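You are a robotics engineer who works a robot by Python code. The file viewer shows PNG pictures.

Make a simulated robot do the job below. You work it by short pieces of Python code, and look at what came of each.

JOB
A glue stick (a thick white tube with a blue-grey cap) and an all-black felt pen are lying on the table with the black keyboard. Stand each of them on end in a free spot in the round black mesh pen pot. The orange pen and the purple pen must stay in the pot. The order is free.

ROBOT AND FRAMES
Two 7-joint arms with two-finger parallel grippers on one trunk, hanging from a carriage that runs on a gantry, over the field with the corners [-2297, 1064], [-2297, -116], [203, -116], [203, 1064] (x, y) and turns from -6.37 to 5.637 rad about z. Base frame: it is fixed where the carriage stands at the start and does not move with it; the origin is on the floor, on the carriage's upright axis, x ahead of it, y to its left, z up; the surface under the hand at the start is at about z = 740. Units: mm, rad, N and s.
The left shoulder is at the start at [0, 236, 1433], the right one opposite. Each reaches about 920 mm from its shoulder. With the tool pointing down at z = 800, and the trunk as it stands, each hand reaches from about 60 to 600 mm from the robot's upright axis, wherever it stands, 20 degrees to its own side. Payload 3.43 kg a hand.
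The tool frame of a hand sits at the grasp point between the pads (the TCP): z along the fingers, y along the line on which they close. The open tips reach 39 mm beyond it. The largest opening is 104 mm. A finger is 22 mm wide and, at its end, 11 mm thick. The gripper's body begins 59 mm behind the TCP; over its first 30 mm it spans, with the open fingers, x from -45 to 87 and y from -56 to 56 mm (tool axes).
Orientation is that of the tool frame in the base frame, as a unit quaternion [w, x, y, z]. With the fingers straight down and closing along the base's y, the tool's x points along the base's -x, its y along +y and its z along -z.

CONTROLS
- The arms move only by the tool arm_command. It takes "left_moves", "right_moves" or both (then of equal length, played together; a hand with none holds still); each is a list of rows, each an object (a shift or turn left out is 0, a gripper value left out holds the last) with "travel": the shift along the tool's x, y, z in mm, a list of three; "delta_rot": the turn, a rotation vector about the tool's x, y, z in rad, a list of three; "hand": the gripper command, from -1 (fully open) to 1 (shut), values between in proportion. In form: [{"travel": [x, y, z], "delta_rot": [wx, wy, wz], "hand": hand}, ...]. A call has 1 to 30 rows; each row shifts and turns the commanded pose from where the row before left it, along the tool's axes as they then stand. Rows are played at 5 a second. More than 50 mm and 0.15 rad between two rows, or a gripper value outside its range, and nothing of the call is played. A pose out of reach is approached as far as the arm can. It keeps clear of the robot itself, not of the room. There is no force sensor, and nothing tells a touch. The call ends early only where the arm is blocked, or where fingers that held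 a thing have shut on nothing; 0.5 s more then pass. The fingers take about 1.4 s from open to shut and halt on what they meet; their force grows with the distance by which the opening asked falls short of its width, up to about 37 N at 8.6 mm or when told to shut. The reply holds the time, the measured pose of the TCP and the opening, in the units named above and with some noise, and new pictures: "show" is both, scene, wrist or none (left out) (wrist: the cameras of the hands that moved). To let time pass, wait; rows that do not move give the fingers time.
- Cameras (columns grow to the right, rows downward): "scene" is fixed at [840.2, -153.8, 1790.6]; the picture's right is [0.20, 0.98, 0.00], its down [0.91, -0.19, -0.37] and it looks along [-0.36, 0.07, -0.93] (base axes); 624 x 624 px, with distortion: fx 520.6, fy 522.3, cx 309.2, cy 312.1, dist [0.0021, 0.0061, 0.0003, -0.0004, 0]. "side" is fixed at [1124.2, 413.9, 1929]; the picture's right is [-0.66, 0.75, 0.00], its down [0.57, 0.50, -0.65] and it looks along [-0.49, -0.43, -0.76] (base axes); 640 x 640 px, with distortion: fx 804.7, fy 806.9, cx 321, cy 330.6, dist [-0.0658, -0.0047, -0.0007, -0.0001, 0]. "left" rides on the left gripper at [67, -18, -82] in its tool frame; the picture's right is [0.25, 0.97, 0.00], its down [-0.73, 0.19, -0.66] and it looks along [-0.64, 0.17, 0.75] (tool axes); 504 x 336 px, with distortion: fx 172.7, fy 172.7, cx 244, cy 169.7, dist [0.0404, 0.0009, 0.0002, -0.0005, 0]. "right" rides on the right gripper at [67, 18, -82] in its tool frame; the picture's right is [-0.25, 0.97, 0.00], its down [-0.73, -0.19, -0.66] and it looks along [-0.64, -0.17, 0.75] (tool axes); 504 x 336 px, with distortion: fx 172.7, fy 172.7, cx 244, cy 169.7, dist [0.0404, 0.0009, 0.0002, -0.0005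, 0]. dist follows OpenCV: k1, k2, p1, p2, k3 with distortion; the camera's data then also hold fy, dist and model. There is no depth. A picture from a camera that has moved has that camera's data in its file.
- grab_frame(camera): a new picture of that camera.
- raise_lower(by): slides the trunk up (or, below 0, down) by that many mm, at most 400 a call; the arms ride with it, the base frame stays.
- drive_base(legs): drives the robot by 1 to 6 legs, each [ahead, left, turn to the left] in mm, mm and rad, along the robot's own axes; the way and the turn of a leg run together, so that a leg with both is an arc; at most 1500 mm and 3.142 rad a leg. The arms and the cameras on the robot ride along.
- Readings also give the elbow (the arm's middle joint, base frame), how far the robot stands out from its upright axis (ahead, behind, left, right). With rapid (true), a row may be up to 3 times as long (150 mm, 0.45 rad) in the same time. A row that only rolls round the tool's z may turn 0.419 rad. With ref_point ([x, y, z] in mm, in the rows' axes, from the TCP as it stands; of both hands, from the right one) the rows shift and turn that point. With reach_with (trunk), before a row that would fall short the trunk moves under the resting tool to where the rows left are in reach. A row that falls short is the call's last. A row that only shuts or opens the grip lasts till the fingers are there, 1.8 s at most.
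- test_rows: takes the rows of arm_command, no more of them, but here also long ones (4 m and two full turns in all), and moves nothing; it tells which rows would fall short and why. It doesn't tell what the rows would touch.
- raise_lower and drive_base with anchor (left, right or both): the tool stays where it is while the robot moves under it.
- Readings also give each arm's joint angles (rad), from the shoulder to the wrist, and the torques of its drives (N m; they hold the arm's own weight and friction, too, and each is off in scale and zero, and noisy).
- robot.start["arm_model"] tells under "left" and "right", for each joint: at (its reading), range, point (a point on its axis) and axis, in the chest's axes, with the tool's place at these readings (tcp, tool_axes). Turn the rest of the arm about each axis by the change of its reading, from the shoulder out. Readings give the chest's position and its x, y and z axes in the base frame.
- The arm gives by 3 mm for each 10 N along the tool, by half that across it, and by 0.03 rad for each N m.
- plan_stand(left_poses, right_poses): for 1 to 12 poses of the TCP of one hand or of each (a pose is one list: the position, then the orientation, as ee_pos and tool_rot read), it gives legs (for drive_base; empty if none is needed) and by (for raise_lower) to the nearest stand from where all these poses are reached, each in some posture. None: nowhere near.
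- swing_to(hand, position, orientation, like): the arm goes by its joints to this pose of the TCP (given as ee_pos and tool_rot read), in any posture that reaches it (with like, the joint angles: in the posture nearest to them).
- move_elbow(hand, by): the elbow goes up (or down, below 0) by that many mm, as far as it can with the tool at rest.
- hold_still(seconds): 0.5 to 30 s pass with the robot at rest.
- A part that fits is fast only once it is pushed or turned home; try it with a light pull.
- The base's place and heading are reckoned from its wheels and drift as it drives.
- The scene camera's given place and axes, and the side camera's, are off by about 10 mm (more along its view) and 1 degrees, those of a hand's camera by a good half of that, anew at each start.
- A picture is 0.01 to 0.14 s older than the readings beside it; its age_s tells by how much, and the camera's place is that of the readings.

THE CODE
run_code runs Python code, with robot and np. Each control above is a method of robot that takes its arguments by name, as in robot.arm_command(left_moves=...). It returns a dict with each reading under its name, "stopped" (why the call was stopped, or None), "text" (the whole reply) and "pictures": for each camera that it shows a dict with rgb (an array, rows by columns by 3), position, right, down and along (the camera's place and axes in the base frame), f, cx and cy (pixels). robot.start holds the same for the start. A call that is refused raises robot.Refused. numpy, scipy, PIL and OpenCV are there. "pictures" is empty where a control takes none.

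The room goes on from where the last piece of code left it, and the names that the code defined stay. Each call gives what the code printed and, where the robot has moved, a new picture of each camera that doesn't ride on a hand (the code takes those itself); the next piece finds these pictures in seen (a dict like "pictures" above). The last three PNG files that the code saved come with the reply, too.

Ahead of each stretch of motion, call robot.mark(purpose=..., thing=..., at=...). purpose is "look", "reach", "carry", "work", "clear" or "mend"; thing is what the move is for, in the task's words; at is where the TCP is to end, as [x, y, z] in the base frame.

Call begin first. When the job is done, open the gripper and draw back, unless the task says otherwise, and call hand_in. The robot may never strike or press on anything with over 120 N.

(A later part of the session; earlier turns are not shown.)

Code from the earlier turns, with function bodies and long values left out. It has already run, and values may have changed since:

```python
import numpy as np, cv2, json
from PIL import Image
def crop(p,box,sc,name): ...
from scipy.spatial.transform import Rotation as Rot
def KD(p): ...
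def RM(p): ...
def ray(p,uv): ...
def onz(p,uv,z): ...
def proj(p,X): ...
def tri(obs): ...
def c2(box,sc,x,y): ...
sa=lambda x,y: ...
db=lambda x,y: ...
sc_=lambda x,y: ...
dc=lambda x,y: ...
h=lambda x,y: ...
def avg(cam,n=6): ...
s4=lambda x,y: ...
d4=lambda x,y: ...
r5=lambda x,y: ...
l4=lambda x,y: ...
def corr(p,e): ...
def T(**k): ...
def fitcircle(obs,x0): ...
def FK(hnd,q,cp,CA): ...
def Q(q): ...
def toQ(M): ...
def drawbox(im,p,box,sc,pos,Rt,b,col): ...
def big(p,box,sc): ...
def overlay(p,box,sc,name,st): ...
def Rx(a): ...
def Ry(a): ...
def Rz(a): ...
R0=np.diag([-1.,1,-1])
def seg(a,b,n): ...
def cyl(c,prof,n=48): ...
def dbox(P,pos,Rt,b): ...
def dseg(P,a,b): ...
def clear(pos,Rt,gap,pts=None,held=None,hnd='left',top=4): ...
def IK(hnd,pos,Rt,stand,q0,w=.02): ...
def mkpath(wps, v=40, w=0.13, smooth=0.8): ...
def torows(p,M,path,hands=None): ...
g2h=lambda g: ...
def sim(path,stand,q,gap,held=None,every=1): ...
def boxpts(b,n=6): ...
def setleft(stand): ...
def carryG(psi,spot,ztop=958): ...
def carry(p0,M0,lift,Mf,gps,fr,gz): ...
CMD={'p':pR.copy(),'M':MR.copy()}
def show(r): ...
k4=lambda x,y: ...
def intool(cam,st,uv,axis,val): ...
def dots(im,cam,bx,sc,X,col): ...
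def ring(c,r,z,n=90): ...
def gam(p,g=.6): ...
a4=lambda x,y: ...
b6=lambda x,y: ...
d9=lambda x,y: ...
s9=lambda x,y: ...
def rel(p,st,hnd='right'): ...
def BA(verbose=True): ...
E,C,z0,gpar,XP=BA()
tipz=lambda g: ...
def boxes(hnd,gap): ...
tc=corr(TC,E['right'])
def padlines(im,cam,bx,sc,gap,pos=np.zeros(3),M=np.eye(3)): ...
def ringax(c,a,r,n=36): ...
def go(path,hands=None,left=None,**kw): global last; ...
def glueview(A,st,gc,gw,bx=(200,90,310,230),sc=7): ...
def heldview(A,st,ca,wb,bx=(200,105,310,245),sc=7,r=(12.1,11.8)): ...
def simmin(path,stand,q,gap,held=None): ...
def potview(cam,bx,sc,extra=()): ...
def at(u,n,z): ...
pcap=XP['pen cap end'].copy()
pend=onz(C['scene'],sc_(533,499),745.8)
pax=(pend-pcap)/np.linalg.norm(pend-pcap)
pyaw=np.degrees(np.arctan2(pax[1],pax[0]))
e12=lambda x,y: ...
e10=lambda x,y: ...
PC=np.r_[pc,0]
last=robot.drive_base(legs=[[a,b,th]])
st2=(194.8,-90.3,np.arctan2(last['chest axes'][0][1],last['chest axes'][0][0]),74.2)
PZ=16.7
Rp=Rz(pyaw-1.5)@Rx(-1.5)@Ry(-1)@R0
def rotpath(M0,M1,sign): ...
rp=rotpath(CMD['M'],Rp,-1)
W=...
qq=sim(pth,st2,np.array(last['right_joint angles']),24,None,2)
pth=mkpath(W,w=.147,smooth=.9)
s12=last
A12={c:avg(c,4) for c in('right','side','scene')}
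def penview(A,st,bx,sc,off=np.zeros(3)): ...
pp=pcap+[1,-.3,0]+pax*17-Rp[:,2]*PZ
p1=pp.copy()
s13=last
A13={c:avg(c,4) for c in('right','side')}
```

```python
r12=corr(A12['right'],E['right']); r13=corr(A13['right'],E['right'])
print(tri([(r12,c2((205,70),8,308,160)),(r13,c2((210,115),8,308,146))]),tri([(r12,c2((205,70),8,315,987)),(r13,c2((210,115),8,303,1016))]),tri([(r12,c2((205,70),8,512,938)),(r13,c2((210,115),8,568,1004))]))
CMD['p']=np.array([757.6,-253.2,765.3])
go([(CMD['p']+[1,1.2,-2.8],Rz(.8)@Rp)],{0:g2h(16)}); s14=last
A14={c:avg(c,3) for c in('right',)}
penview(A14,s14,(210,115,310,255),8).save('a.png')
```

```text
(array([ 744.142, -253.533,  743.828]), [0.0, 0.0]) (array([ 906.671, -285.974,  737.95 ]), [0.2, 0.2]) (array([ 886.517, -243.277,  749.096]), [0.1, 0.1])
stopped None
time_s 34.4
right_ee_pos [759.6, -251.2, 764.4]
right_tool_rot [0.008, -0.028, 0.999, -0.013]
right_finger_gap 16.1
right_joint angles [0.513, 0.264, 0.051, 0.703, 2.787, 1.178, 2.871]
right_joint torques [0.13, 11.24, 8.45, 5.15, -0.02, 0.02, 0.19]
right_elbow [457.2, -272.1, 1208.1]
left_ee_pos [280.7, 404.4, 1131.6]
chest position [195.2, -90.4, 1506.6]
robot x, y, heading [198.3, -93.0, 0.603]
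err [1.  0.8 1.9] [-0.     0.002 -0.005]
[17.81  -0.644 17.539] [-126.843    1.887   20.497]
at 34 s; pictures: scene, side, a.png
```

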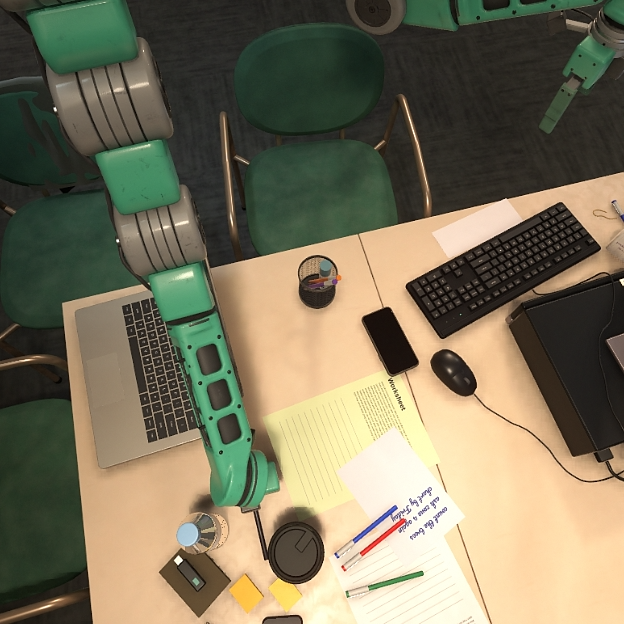

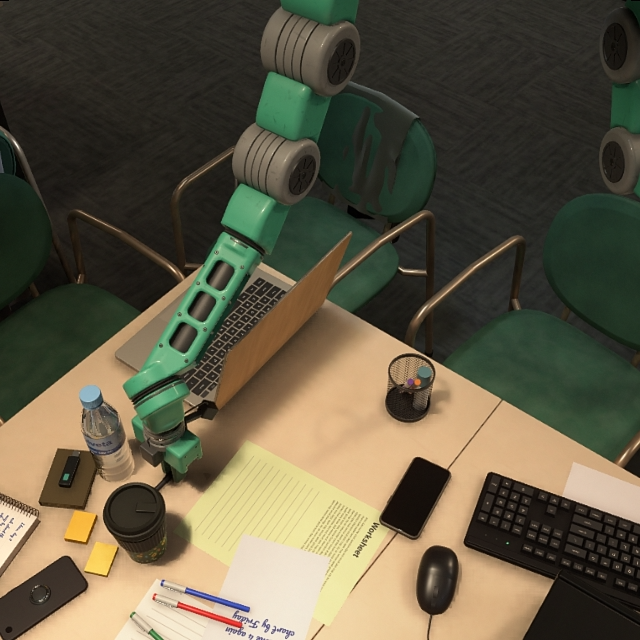

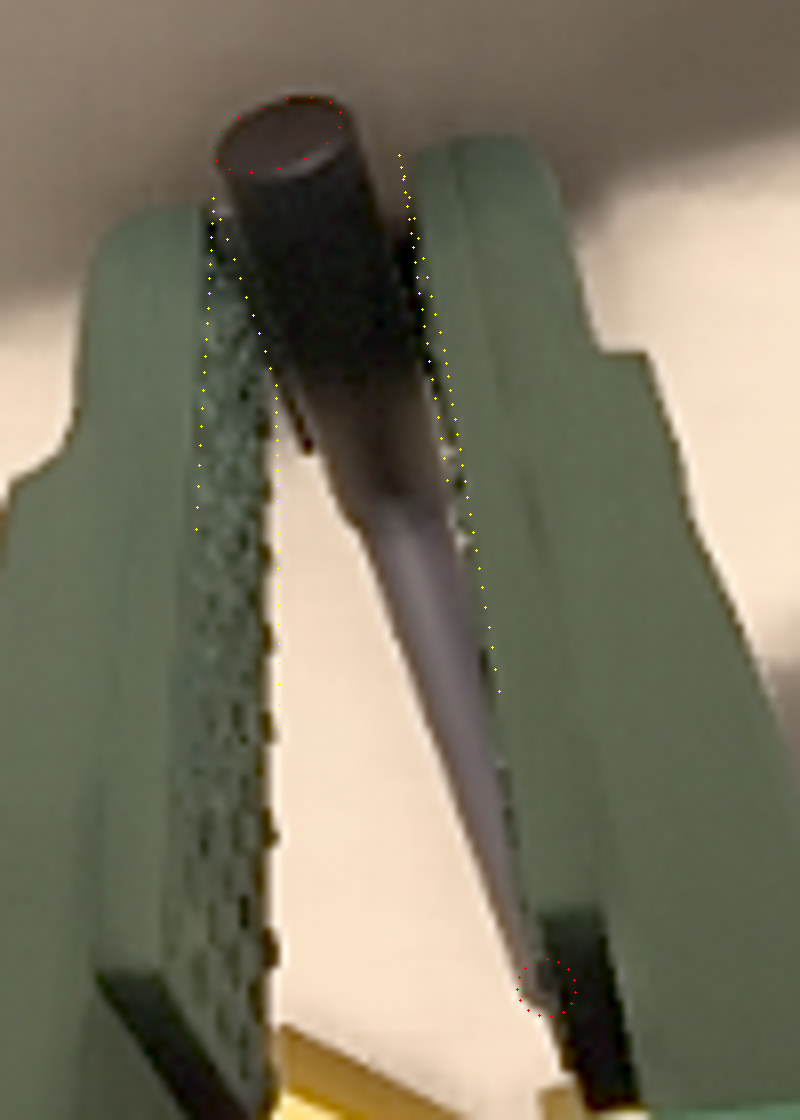

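```python
p0,M0=CMD['p'].copy(),CMD['M'].copy()
go([(p0,M0)]*2,{0:1}); s15=last
A15={'right':avg('right',3)}
if 7<last['right_finger_gap']<14:
    robot.mark(purpose='carry',thing='all-black felt pen',at=[388.,-62.,872.])
    go([(p0+[0,0,z],M0) for z in(4,12,24,36,43)]); s16=last
    A16={c:avg(c,3) for c in('right','side')}
    bx=(210,115,300,255); Image.fromarray(np.hstack([big(gam(A['right'],.55),bx,7) for A in(A15,A16)])).save('a.png')
    crop(gam(A16['side'],.8),(70,330,260,520),5,'b.png')
```

```text
stopped None
time_s 35.8
right_ee_pos [759.3, -250.7, 763.6]
right_tool_rot [0.008, -0.028, 1.0, -0.012]
right_finger_gap 13.0
right_joint angles [0.515, 0.267, 0.047, 0.698, 2.791, 1.175, 2.871]
right_joint torques [0.8, 12.03, 8.88, 5.47, -0.34, -0.14, 0.13]
right_elbow [455.9, -272.4, 1208.4]
left_ee_pos [280.6, 404.6, 1131.7]
chest position [195.2, -90.2, 1506.6]
robot x, y, heading [198.3, -93.0, 0.603]
err [0.7 1.3 1.1] [ 0.002  0.002 -0.005]
stopped None
time_s 37.2
right_ee_pos [760.2, -252.0, 806.8]
right_tool_rot [0.008, -0.028, 1.0, -0.013]
right_finger_gap 13.0
right_joint angles [0.513, 0.093, 0.173, 0.915, 2.723, 1.377, 2.798]
right_joint torques [0.38, 11.52, 9.75, 6.04, -0.19, 0.1, 0.11]
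right_elbow [421.8, -275.0, 1199.6]
left_ee_pos [280.7, 404.5, 1131.6]
chest position [195.2, -90.3, 1506.6]
robot x, y, heading [198.4, -93.0, 0.603]
err [1.6 0.  1.3] [-0.     0.002 -0.005]
at 37 s; pictures: scene, side, a.png, b.png
```

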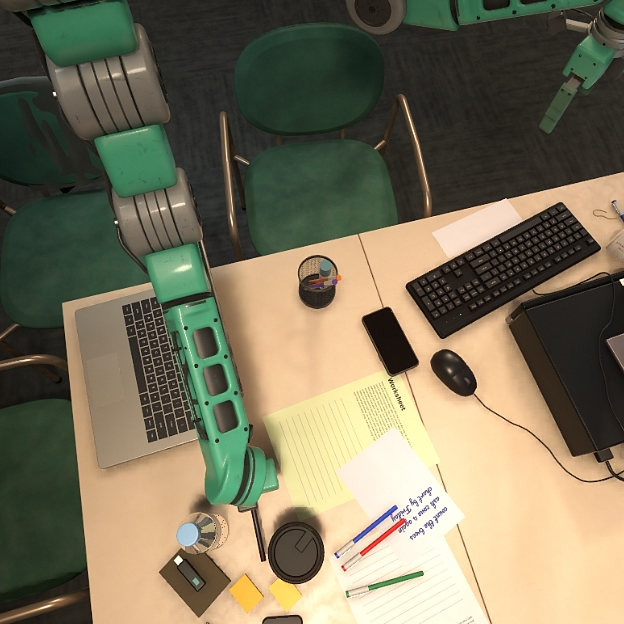

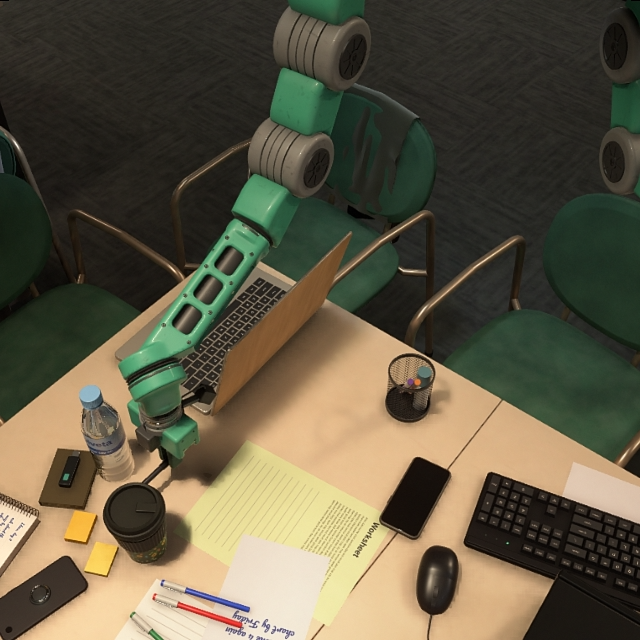

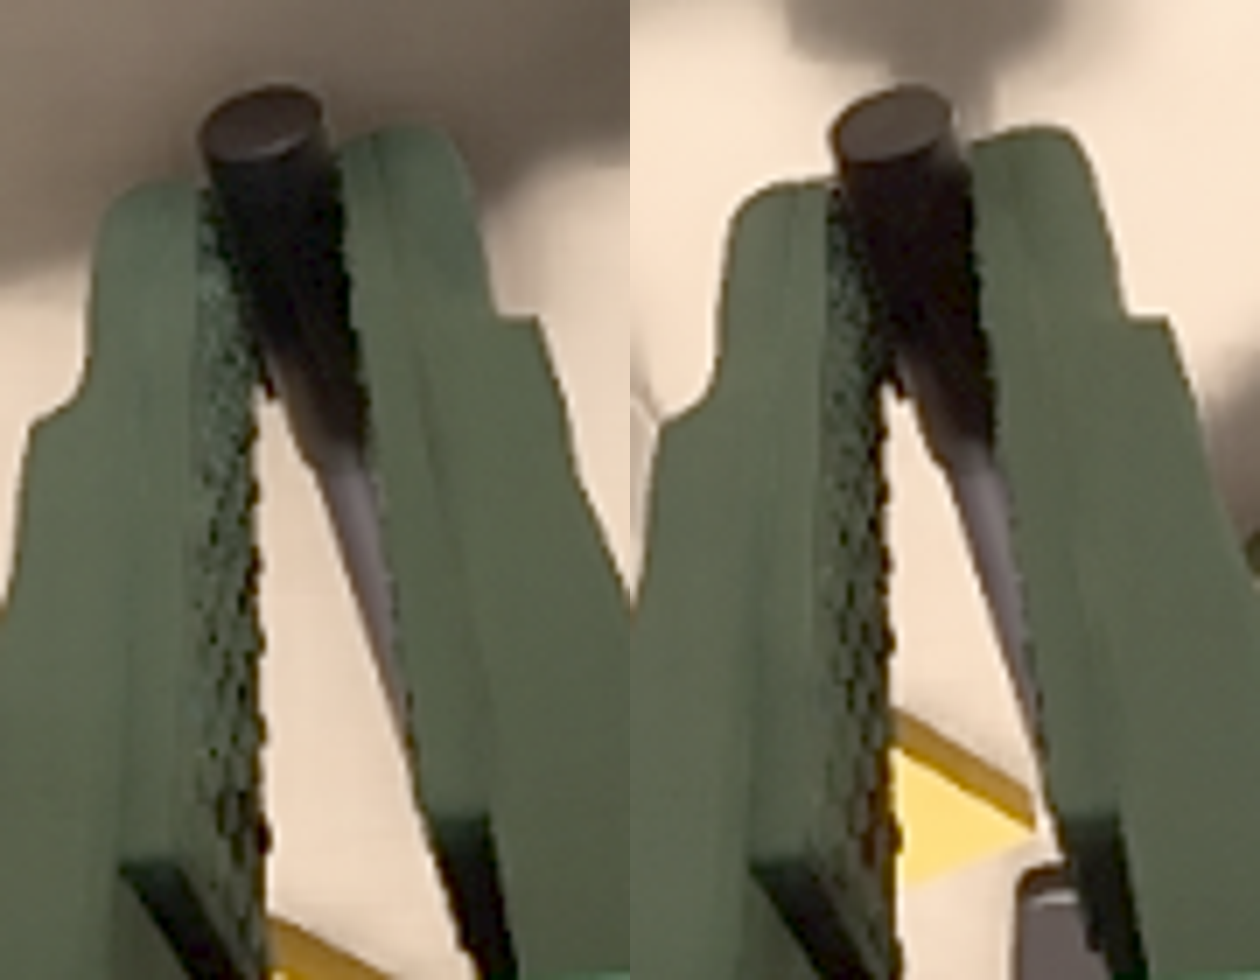

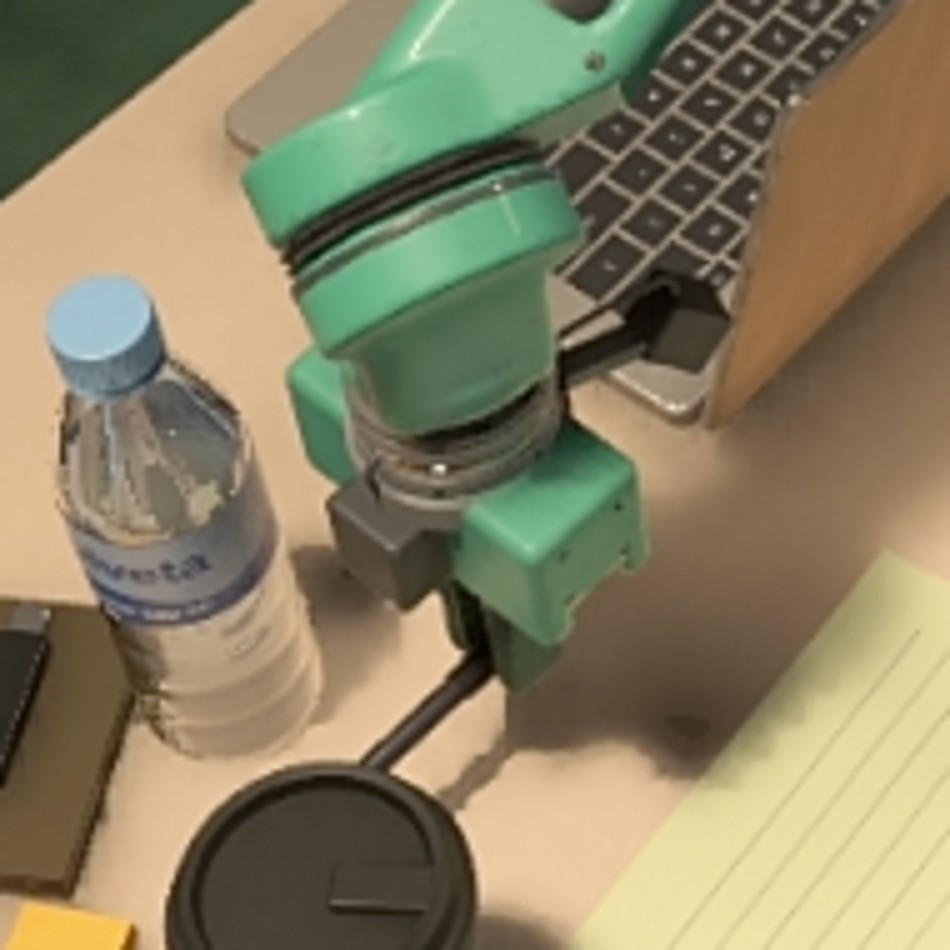

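```python
CMD['p']=CMD['p']+[1.2,.3,.9]; CMD['M']=Rot.from_rotvec([0,.002,-.004]).as_matrix()@CMD['M']
ta=np.array([17.3,0,16.7]); tb=np.array([-127.2,.8,19.6]); heldP=(ta,tb,5.)
U2=np.array([.707,.707,0]); N2=np.array([-.707,.707,0]); at2=lambda u,n,z:PC+u*U2+n*N2+[0,0,z]
def align(M,vt,vw):
    a=M@vt/np.linalg.norm(vt); b=vw/np.linalg.norm(vw); c=np.cross(a,b); return Rot.from_rotvec(c/np.linalg.norm(c)*np.arctan2(np.linalg.norm(c),a@b)).as_matrix()@M
B=at2(-8,-25,746); Rf=align(Rz(180)@Ry(90)@R0,ta-tb,at2(5,-28,836)-B); print(Rf)
hov=at2(-6,-22,855)-Rf@tb; fin=B-Rf@tb; print(hov,fin)
rp=rotpath(CMD['M'],Rf,1)
W=[(CMD['p'],CMD['M']),(np.array([759,-246,925.]),CMD['M'],32),(np.array([742,-195,955.]),rp(.1)),(np.array([660,-105,975.]),rp(.36)),(np.array([540,-70,992.]),rp(.68)),(hov+[35,-10,14],rp(.93)),(hov,Rf)]
pthC=mkpath(W,w=.145,smooth=.9); print(len(pthC)); qq=sim(pthC,st2,np.array(last['right_joint angles']),13,heldP,2)
sim([((hov+fin)/2,Rf),(fin,Rf)],st2,qq,20)
print(robot.test_rows(right_moves=torows(CMD['p'],CMD['M'],[w[:2] for w in W[1:]]+[(fin,Rf)]))['text'])
```

```text
[[ 0.144  0.003  0.99 ]
 [ 0.072 -0.997 -0.007]
 [ 0.987  0.072 -0.144]]
[391.225 -52.619 983.302] [391.932 -56.154 874.302]
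28
0 [ 760. -251.  815.] [0.51 0.08 0.19 0.94 2.71 1.41 2.78] 0.0 [(14.6, 'bottle', 'body'), (15.6, 'cup', 'held'), (32.2, 'lid', 'cam')]
2 [ 759. -249.  866.] [ 0.51 -0.04  0.29  1.1   2.64  1.6   2.71] 0.0 [(7.1, 'cup', 'held'), (28.7, 'bottle', 'body'), (32.1, 'lid', 'cam')]
4 [ 756. -237.  922.] [ 0.46 -0.14  0.4   1.24  2.51  1.8   2.63] 0.0 [(26.2, 'cup', 'held'), (32.0, 'lid', 'cam'), (56.1, 'bottle', 'body')]
6 [ 741. -199.  951.] [ 0.29 -0.2   0.47  1.28  2.29  1.94  2.54] 0.0 [(49.3, 'lid', 'cam'), (51.5, 'cup', 'held'), (110.3, 'bottle', 'f-')]
8 [ 715. -165.  962.] [ 0.1  -0.24  0.51  1.28  2.07  2.03  2.45] 0.0 [(71.1, 'cup', 'held'), (71.5, 'lid', 'cam'), (153.8, 'bottle', 'f-')]
10 [ 686. -134.  969.] [-0.09 -0.27  0.54  1.24  1.87  2.11  2.35] 0.0 [(75.8, 'lid', 'held'), (114.8, 'cup', 'held'), (195.7, 'bottle', 'f-')]
12 [ 656. -107.  975.] [-0.26 -0.29  0.57  1.19  1.67  2.2   2.22] 0.0 [(87.2, 'lid', 'held'), (164.8, 'cup', 'held'), (204.6, 'purple', 'body')]
14 [622. -94. 980.] [-0.43 -0.35  0.61  1.16  1.49  2.27  2.08] 0.0 [(97.4, 'lid', 'held'), (169.6, 'purple', 'body'), (174.7, 'orange', 'body')]
16 [589. -84. 985.] [-0.59 -0.42  0.64  1.12  1.33  2.34  1.92] 0.0 [(111.0, 'lid', 'held'), (131.6, 'purple', 'body'), (135.3, 'orange', 'body')]
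18 [554. -75. 990.] [-0.75 -0.48  0.68  1.08  1.19  2.41  1.75] 0.0 [(107.6, 'purple', 'body'), (108.2, 'lid', 'elb'), (110.6, 'orange', 'body')]
20 [517. -69. 993.] [-0.93 -0.55  0.73  1.05  1.06  2.48  1.58] 0.0 [(97.7, 'purple', 'blk'), (99.1, 'orange', 'blk'), (100.9, 'lid', 'elb')]
22 [475. -66. 995.] [-1.14 -0.63  0.78  1.01  0.96  2.56  1.37] 0.0 [(52.1, 'purple', 'held'), (60.9, 'orange', 'held'), (66.0, 'pot', 'held')]
24 [433. -62. 995.] [-1.35 -0.69  0.84  0.96  0.9   2.63  1.18] 0.0 [(23.2, 'purple', 'held'), (28.6, 'pot', 'held'), (35.0, 'orange', 'held')]
26 [398. -54. 986.] [-1.51 -0.68  0.85  0.91  0.91  2.64  1.06] 0.0 [(18.6, 'pot', 'held'), (26.5, 'purple', 'held'), (33.5, 'glue', 'held')]
27 [391. -53. 983.] [-1.54 -0.67  0.85  0.9   0.91  2.63  1.04] 0.0 [(18.0, 'pot', 'held'), (28.7, 'purple', 'held'), (30.5, 'glue', 'held')]
0 [392. -54. 929.] [-1.54 -0.47  0.64  0.78  1.06  2.51  1.26] 0.0 [(42.2, 'purple', 'f-'), (44.7, 'orange', 'f-'), (62.0, 'pot', 'blk')]
1 [392. -56. 874.] [-1.54 -0.21  0.39  0.61  1.21  2.37  1.51] 0.0 [(6.9, 'purple', 'f-'), (15.6, 'orange', 'F-'), (19.1, 'glue', 'F-')]
every row is in reach
at 37 s; pictures: scene, side
```

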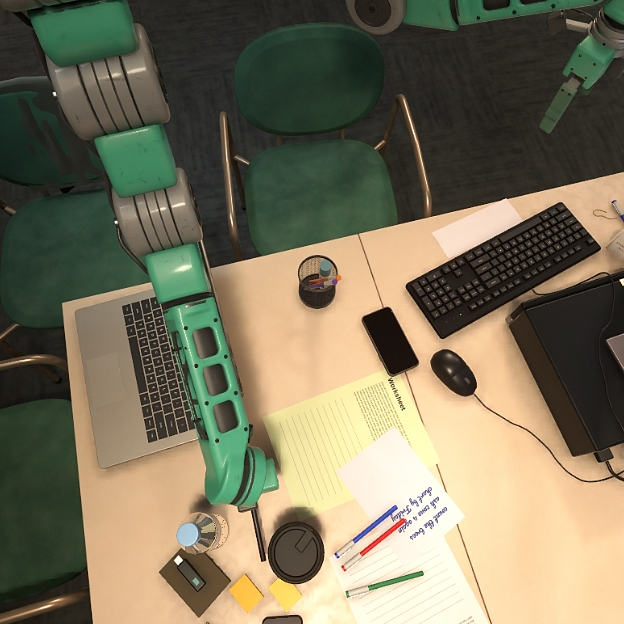

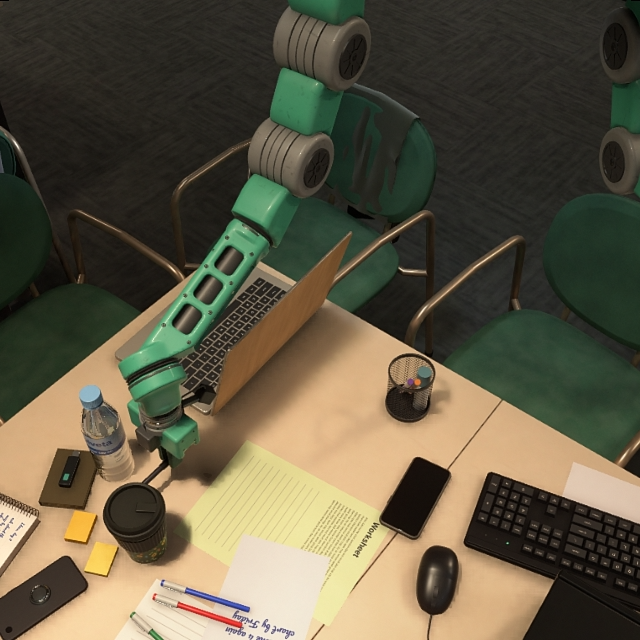

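```python
B=at2(-9.5,-25,746); Rf=align(Rz(185)@Ry(90)@R0,ta-tb,at2(3,-28.2,836)-B)
hov=at2(-7,-22,855)-Rf@tb; fin=B-Rf@tb
M1=Rz(-3)@CMD['M']; rp=rotpath(M1,Rf,1)
W=[(CMD['p'],CMD['M']),(np.array([759,-251.5,845.]),M1,32),(np.array([759,-251,930.]),M1,34),(np.array([744,-198,958.]),rp(.1)),(np.array([660,-108,975.]),rp(.36)),(np.array([540,-76,992.]),rp(.68)),(hov+[35,-12,14],rp(.93)),(hov,Rf)]
pthC=mkpath(W,w=.145,smooth=.9); em,cl,qq=simmin(pthC,st2,np.array(last['right_joint angles']),13,heldP); print(len(pthC),em,cl)
t=robot.test_rows(right_moves=torows(CMD['p'],CMD['M'],[w[:2] for w in W[1:]]+[(fin,Rf)]))['text']; print(t)
if cl[0][0]>11 and t.startswith('every') and len(pthC)<=30:
    robot.mark(purpose='carry',thing='all-black felt pen',at=[float(x) for x in fin])
    go(pthC); s17=last
    A17={c:avg(c,4) for c in('right','side','scene')}
    M=Q(last['right_tool_rot']); p=np.array(last['right_ee_pos']); top=p+M@ta; bot=p+M@tb; print(top,bot)
    ex=[ringax(top,bot-top,5.6,14),ringax(bot,bot-top,4.2,14)]
    potview(corr(A17['right'],E['right']),(200,115,330,260),7,ex).save('a.png')
    potview(corr(A17['side'],E['side']),(365,290,455,430),8,ex).save('b.png')
    potview(corr(A17['scene'],E['scene']),(280,225,350,315),11,ex).save('c.png')
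```

```text
29 0.0 [(14.7, 'bottle', 'body', 0), (15.3, 'cup', 'held', 2), (17.8, 'pot', 'held', 28), (24.5, 'purple', 'held', 25), (30.7, 'glue', 'held', 28)]
every row is in reach
stopped None
time_s 43.5
right_ee_pos [389.1, -57.5, 982.5]
right_tool_rot [-0.009, 0.754, 0.052, 0.654]
right_finger_gap 13.0
right_joint angles [-1.593, -0.682, 0.745, 1.014, 0.939, 2.574, 1.087]
right_joint torques [-0.11, 2.49, 7.23, 5.01, -1.22, -0.31, 0.12]
right_elbow [359.4, -329.3, 1223.8]
left_ee_pos [280.6, 404.6, 1131.7]
chest position [196.2, -90.5, 1509.8]
robot x, y, heading [198.3, -93.0, 0.603]
err [-1.188 -1.995 -0.953] [ 0.002 -0.004  0.001]
[407.963 -54.982 997.197] [390.91  -65.18  854.038]
at 44 s; pictures: scene, side, a.png, b.png, c.png
```

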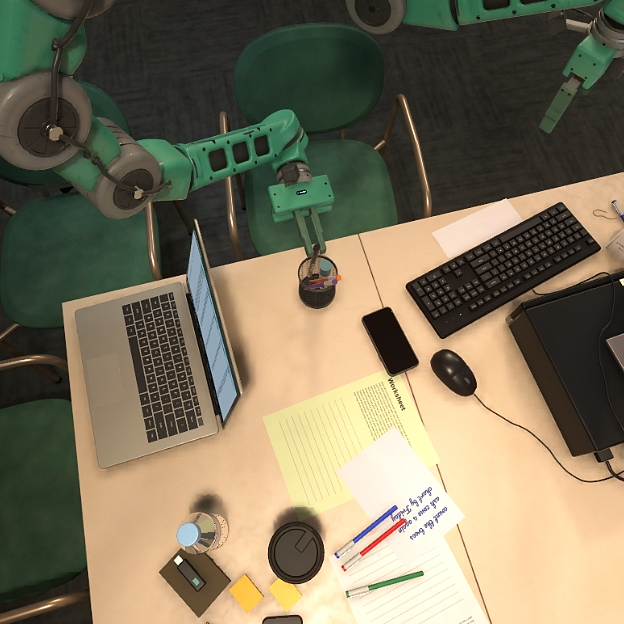

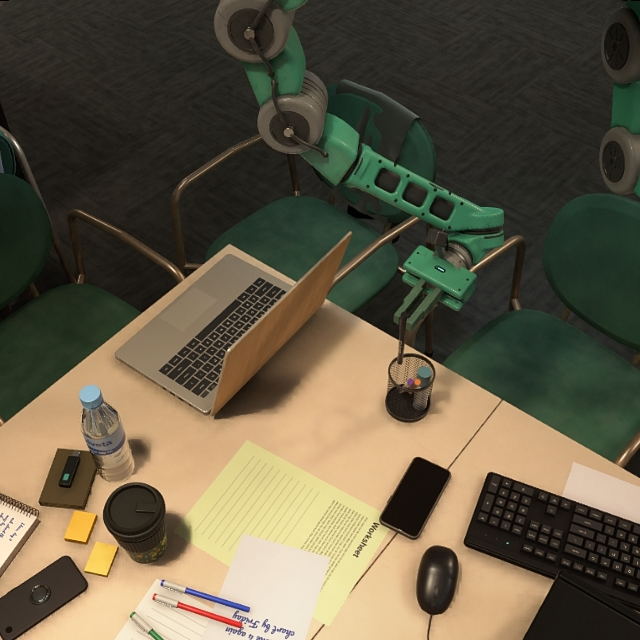

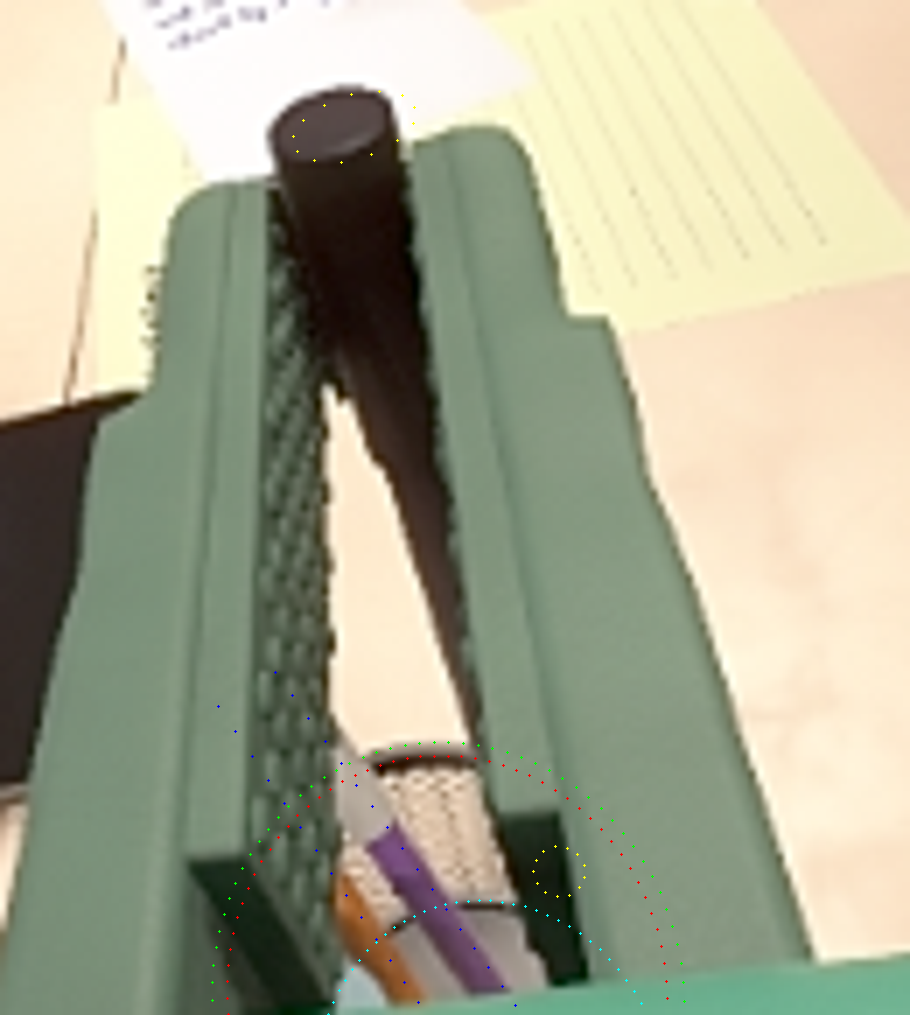

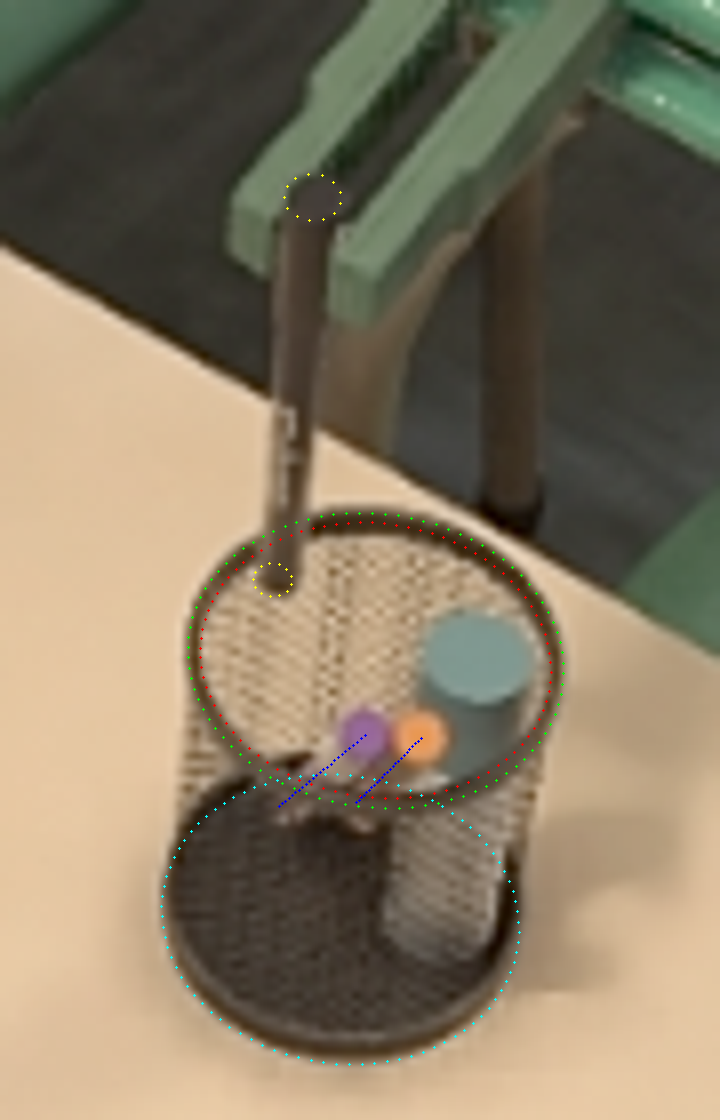

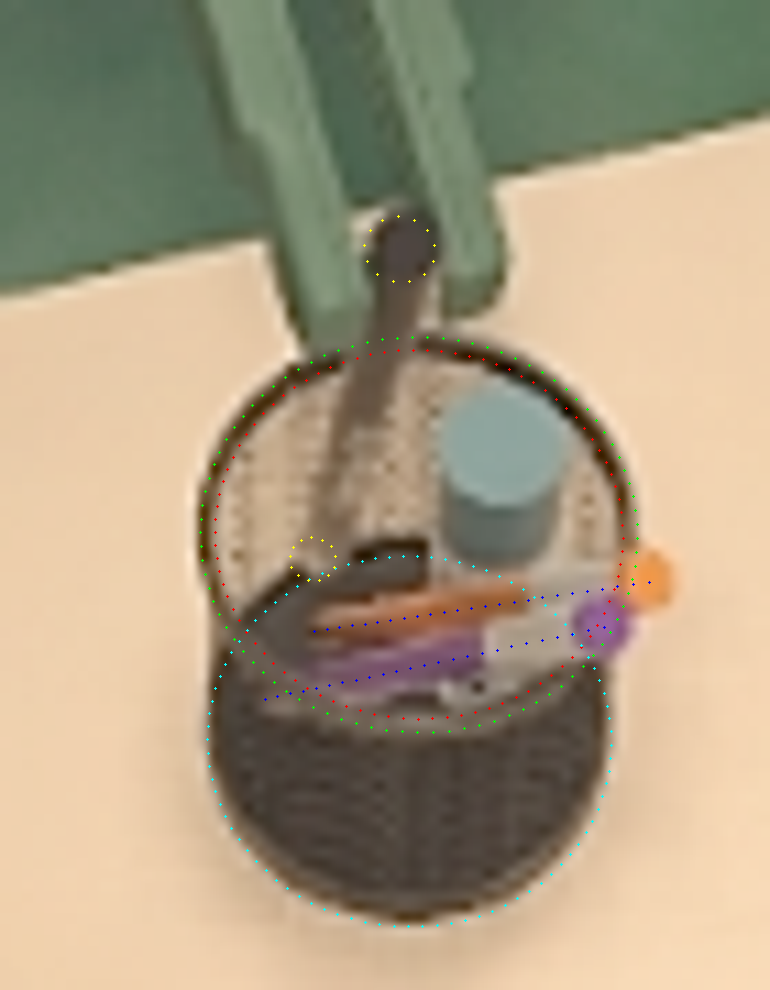

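```python
f2=fin+[.6,0,1.2]
pth=mkpath([(CMD['p'],CMD['M']),(f2+[0,0,55],Rf,20),(f2+[0,0,12],Rf,15),(f2,Rf,7)],smooth=.7)
go(pth); s18=last
A18={c:avg(c,4) for c in('right','side','scene')}
M=Q(last['right_tool_rot']); p=np.array(last['right_ee_pos']); top=p+M@ta; bot=p+M@tb; print(top,bot,clear(p,M,20,None,None,'right'))
ex=[ringax(top,bot-top,5.6,14),ringax(bot,bot-top,4.2,14)]
crop(gam(A18['right'],.7),(140,80,360,260),4,'a.png')
potview(corr(A18['side'],E['side']),(370,330,460,430),9,ex).save('b.png')
potview(corr(A18['scene'],E['scene']),(280,235,350,315),11,ex).save('c.png')
```

```text
stopped None
time_s 45.8
right_ee_pos [390.2, -60.5, 876.4]
right_tool_rot [-0.008, 0.755, 0.051, 0.654]
right_finger_gap 13.0
right_joint angles [-1.599, -0.264, 0.387, 0.668, 1.215, 2.33, 1.546]
right_joint torques [0.12, 4.37, 6.53, 3.43, -0.92, -0.01, 0.14]
right_elbow [322.3, -272.9, 1200.0]
left_ee_pos [280.6, 404.5, 1131.7]
chest position [196.2, -89.7, 1511.1]
robot x, y, heading [198.3, -93.0, 0.603]
err [-1.042 -1.106  0.747] [ 0.002 -0.003 -0.002]
[409.089 -58.034 891.074] [391.83  -68.213 747.938] [(10.8, 'purple', 'f-'), (19.1, 'orange', 'f-'), (21.6, 'glue', 'F-'), (25.2, 'pot', 'f-')]
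at 46 s; pictures: scene, side, a.png, b.png, c.png
```

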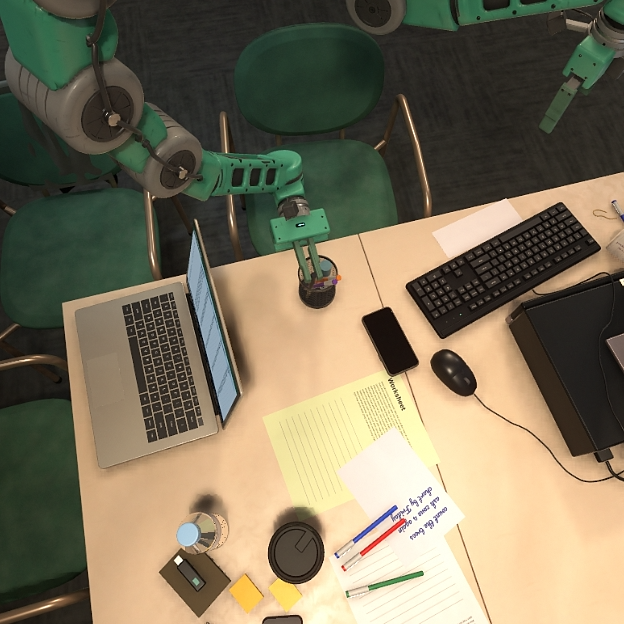

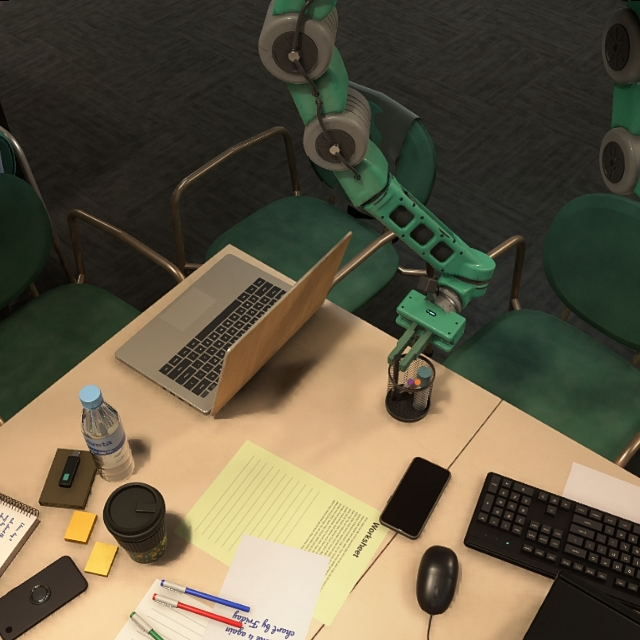

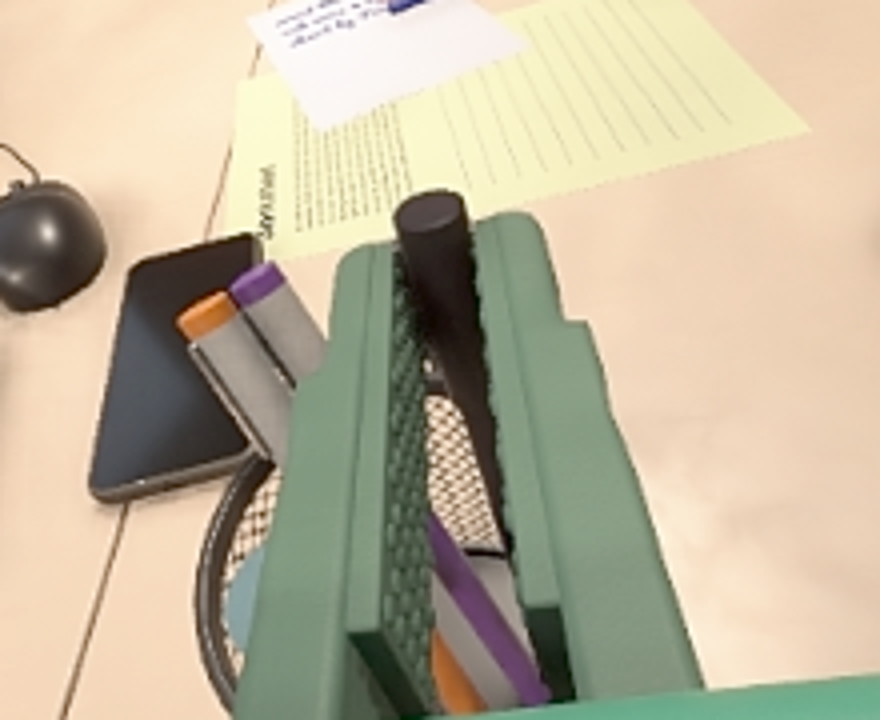

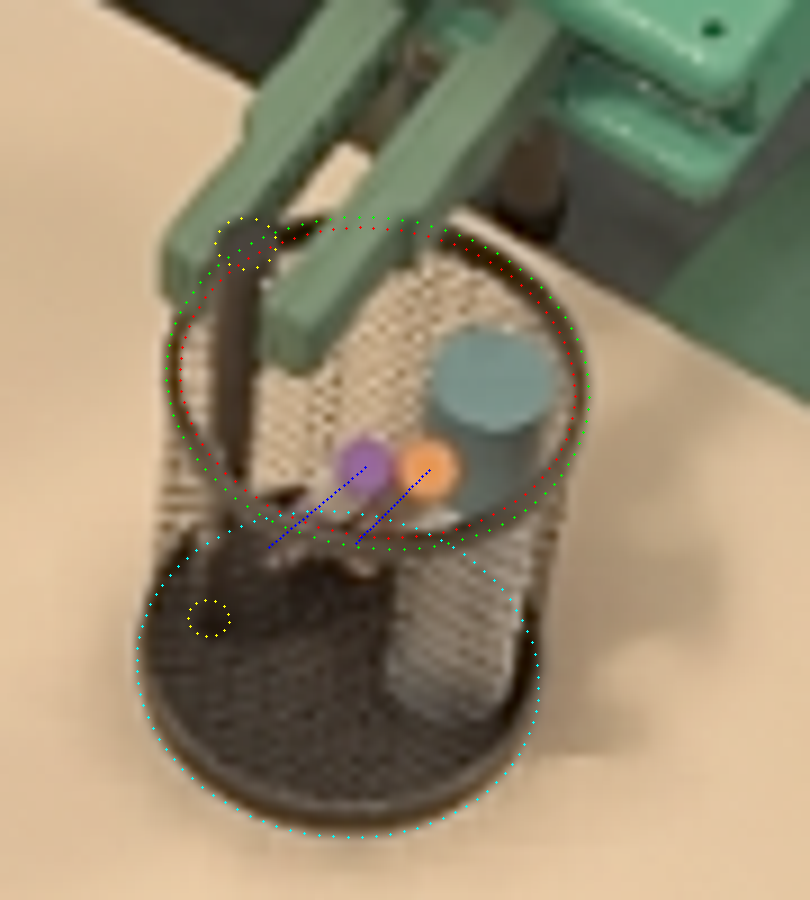

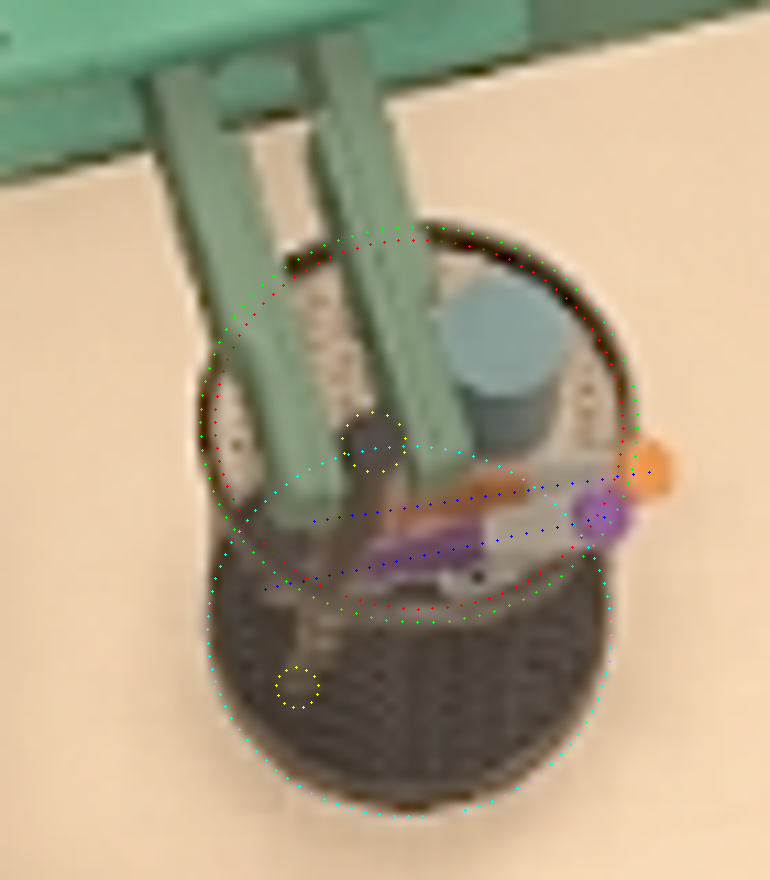

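```python
p0=CMD['p']-[0,0,2]
pth=mkpath([(p0,Rf),(p0-Rf[:,2]*25+[0,0,10],Rf,14),(p0+[-60,0,55],Rf,30),(np.array([305,-40,985.]),Rf,35)],smooth=.7)
print(len(pth),simmin(pth,st2,np.array(last['right_joint angles']),23)[:2],simmin(pth[4:],st2,np.array(last['right_joint angles']),104)[:2])
t=robot.test_rows(right_moves=torows(CMD['p'],CMD['M'],pth))['text']; print(t)
if t.startswith('every'):
    robot.mark(purpose='clear',thing='all-black felt pen',at=[305.,-40.,985.])
    go([(p0,Rf),(p0,Rf),(p0,Rf)],{1:g2h(23)})
    if last['right_finger_gap']>20:
        go(pth,{4:-1})
        A19={c:avg(c,4) for c in('right','side','scene')}
        crop(gam(A19['right'],.8),(170,110,340,270),6,'a.png'); crop(gam(A19['side'],.7),(375,330,465,430),10,'b.png'); crop(gam(A19['scene'],.8),(290,235,350,315),12,'c.png')
```

```text
8 (np.float64(0.0), [(9.4, 'purple', 'f-', 0), (16.3, 'orange', 'f-', 0), (20.0, 'glue', 'F-', 0), (24.8, 'pot', 'f+', 0), (43.4, 'lid', 'elb', 0)]) (np.float64(0.0), [(57.4, 'orange', 'f-', 0), (64.7, 'purple', 'f-', 0), (67.6, 'glue', 'f-', 0), (71.8, 'pot', 'f-', 0), (75.6, 'lid', 'elb', 0)])
every row is in reach
stopped None
time_s 46.9
right_ee_pos [391.0, -60.2, 873.8]
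right_tool_rot [-0.008, 0.755, 0.051, 0.654]
right_finger_gap 22.9
right_joint angles [-1.599, -0.251, 0.375, 0.66, 1.222, 2.321, 1.559]
right_joint torques [0.35, 4.74, 6.23, 3.52, -1.0, 0.12, 0.17]
right_elbow [321.3, -269.6, 1200.5]
left_ee_pos [280.6, 404.5, 1131.7]
chest position [196.1, -89.7, 1511.1]
robot x, y, heading [198.3, -93.0, 0.603]
err [-0.242 -0.806  0.147] [ 0.002 -0.003 -0.002]
stopped None
time_s 49.2
right_ee_pos [304.3, -41.2, 984.2]
right_tool_rot [-0.009, 0.756, 0.054, 0.653]
right_finger_gap 104.0
right_joint angles [-1.78, -0.545, 1.079, 0.463, 0.841, 2.873, 0.986]
right_joint torques [0.41, 5.56, 8.96, 4.52, -1.18, -0.4, 0.11]
right_elbow [307.2, -264.3, 1253.4]
left_ee_pos [280.6, 404.6, 1131.7]
chest position [196.1, -89.7, 1511.1]
robot x, y, heading [198.4, -93.0, 0.603]
err [-0.7 -1.2 -0.8] [-0.001  0.     0.004]
at 49 s; pictures: scene, side, a.png, b.png, c.png
```

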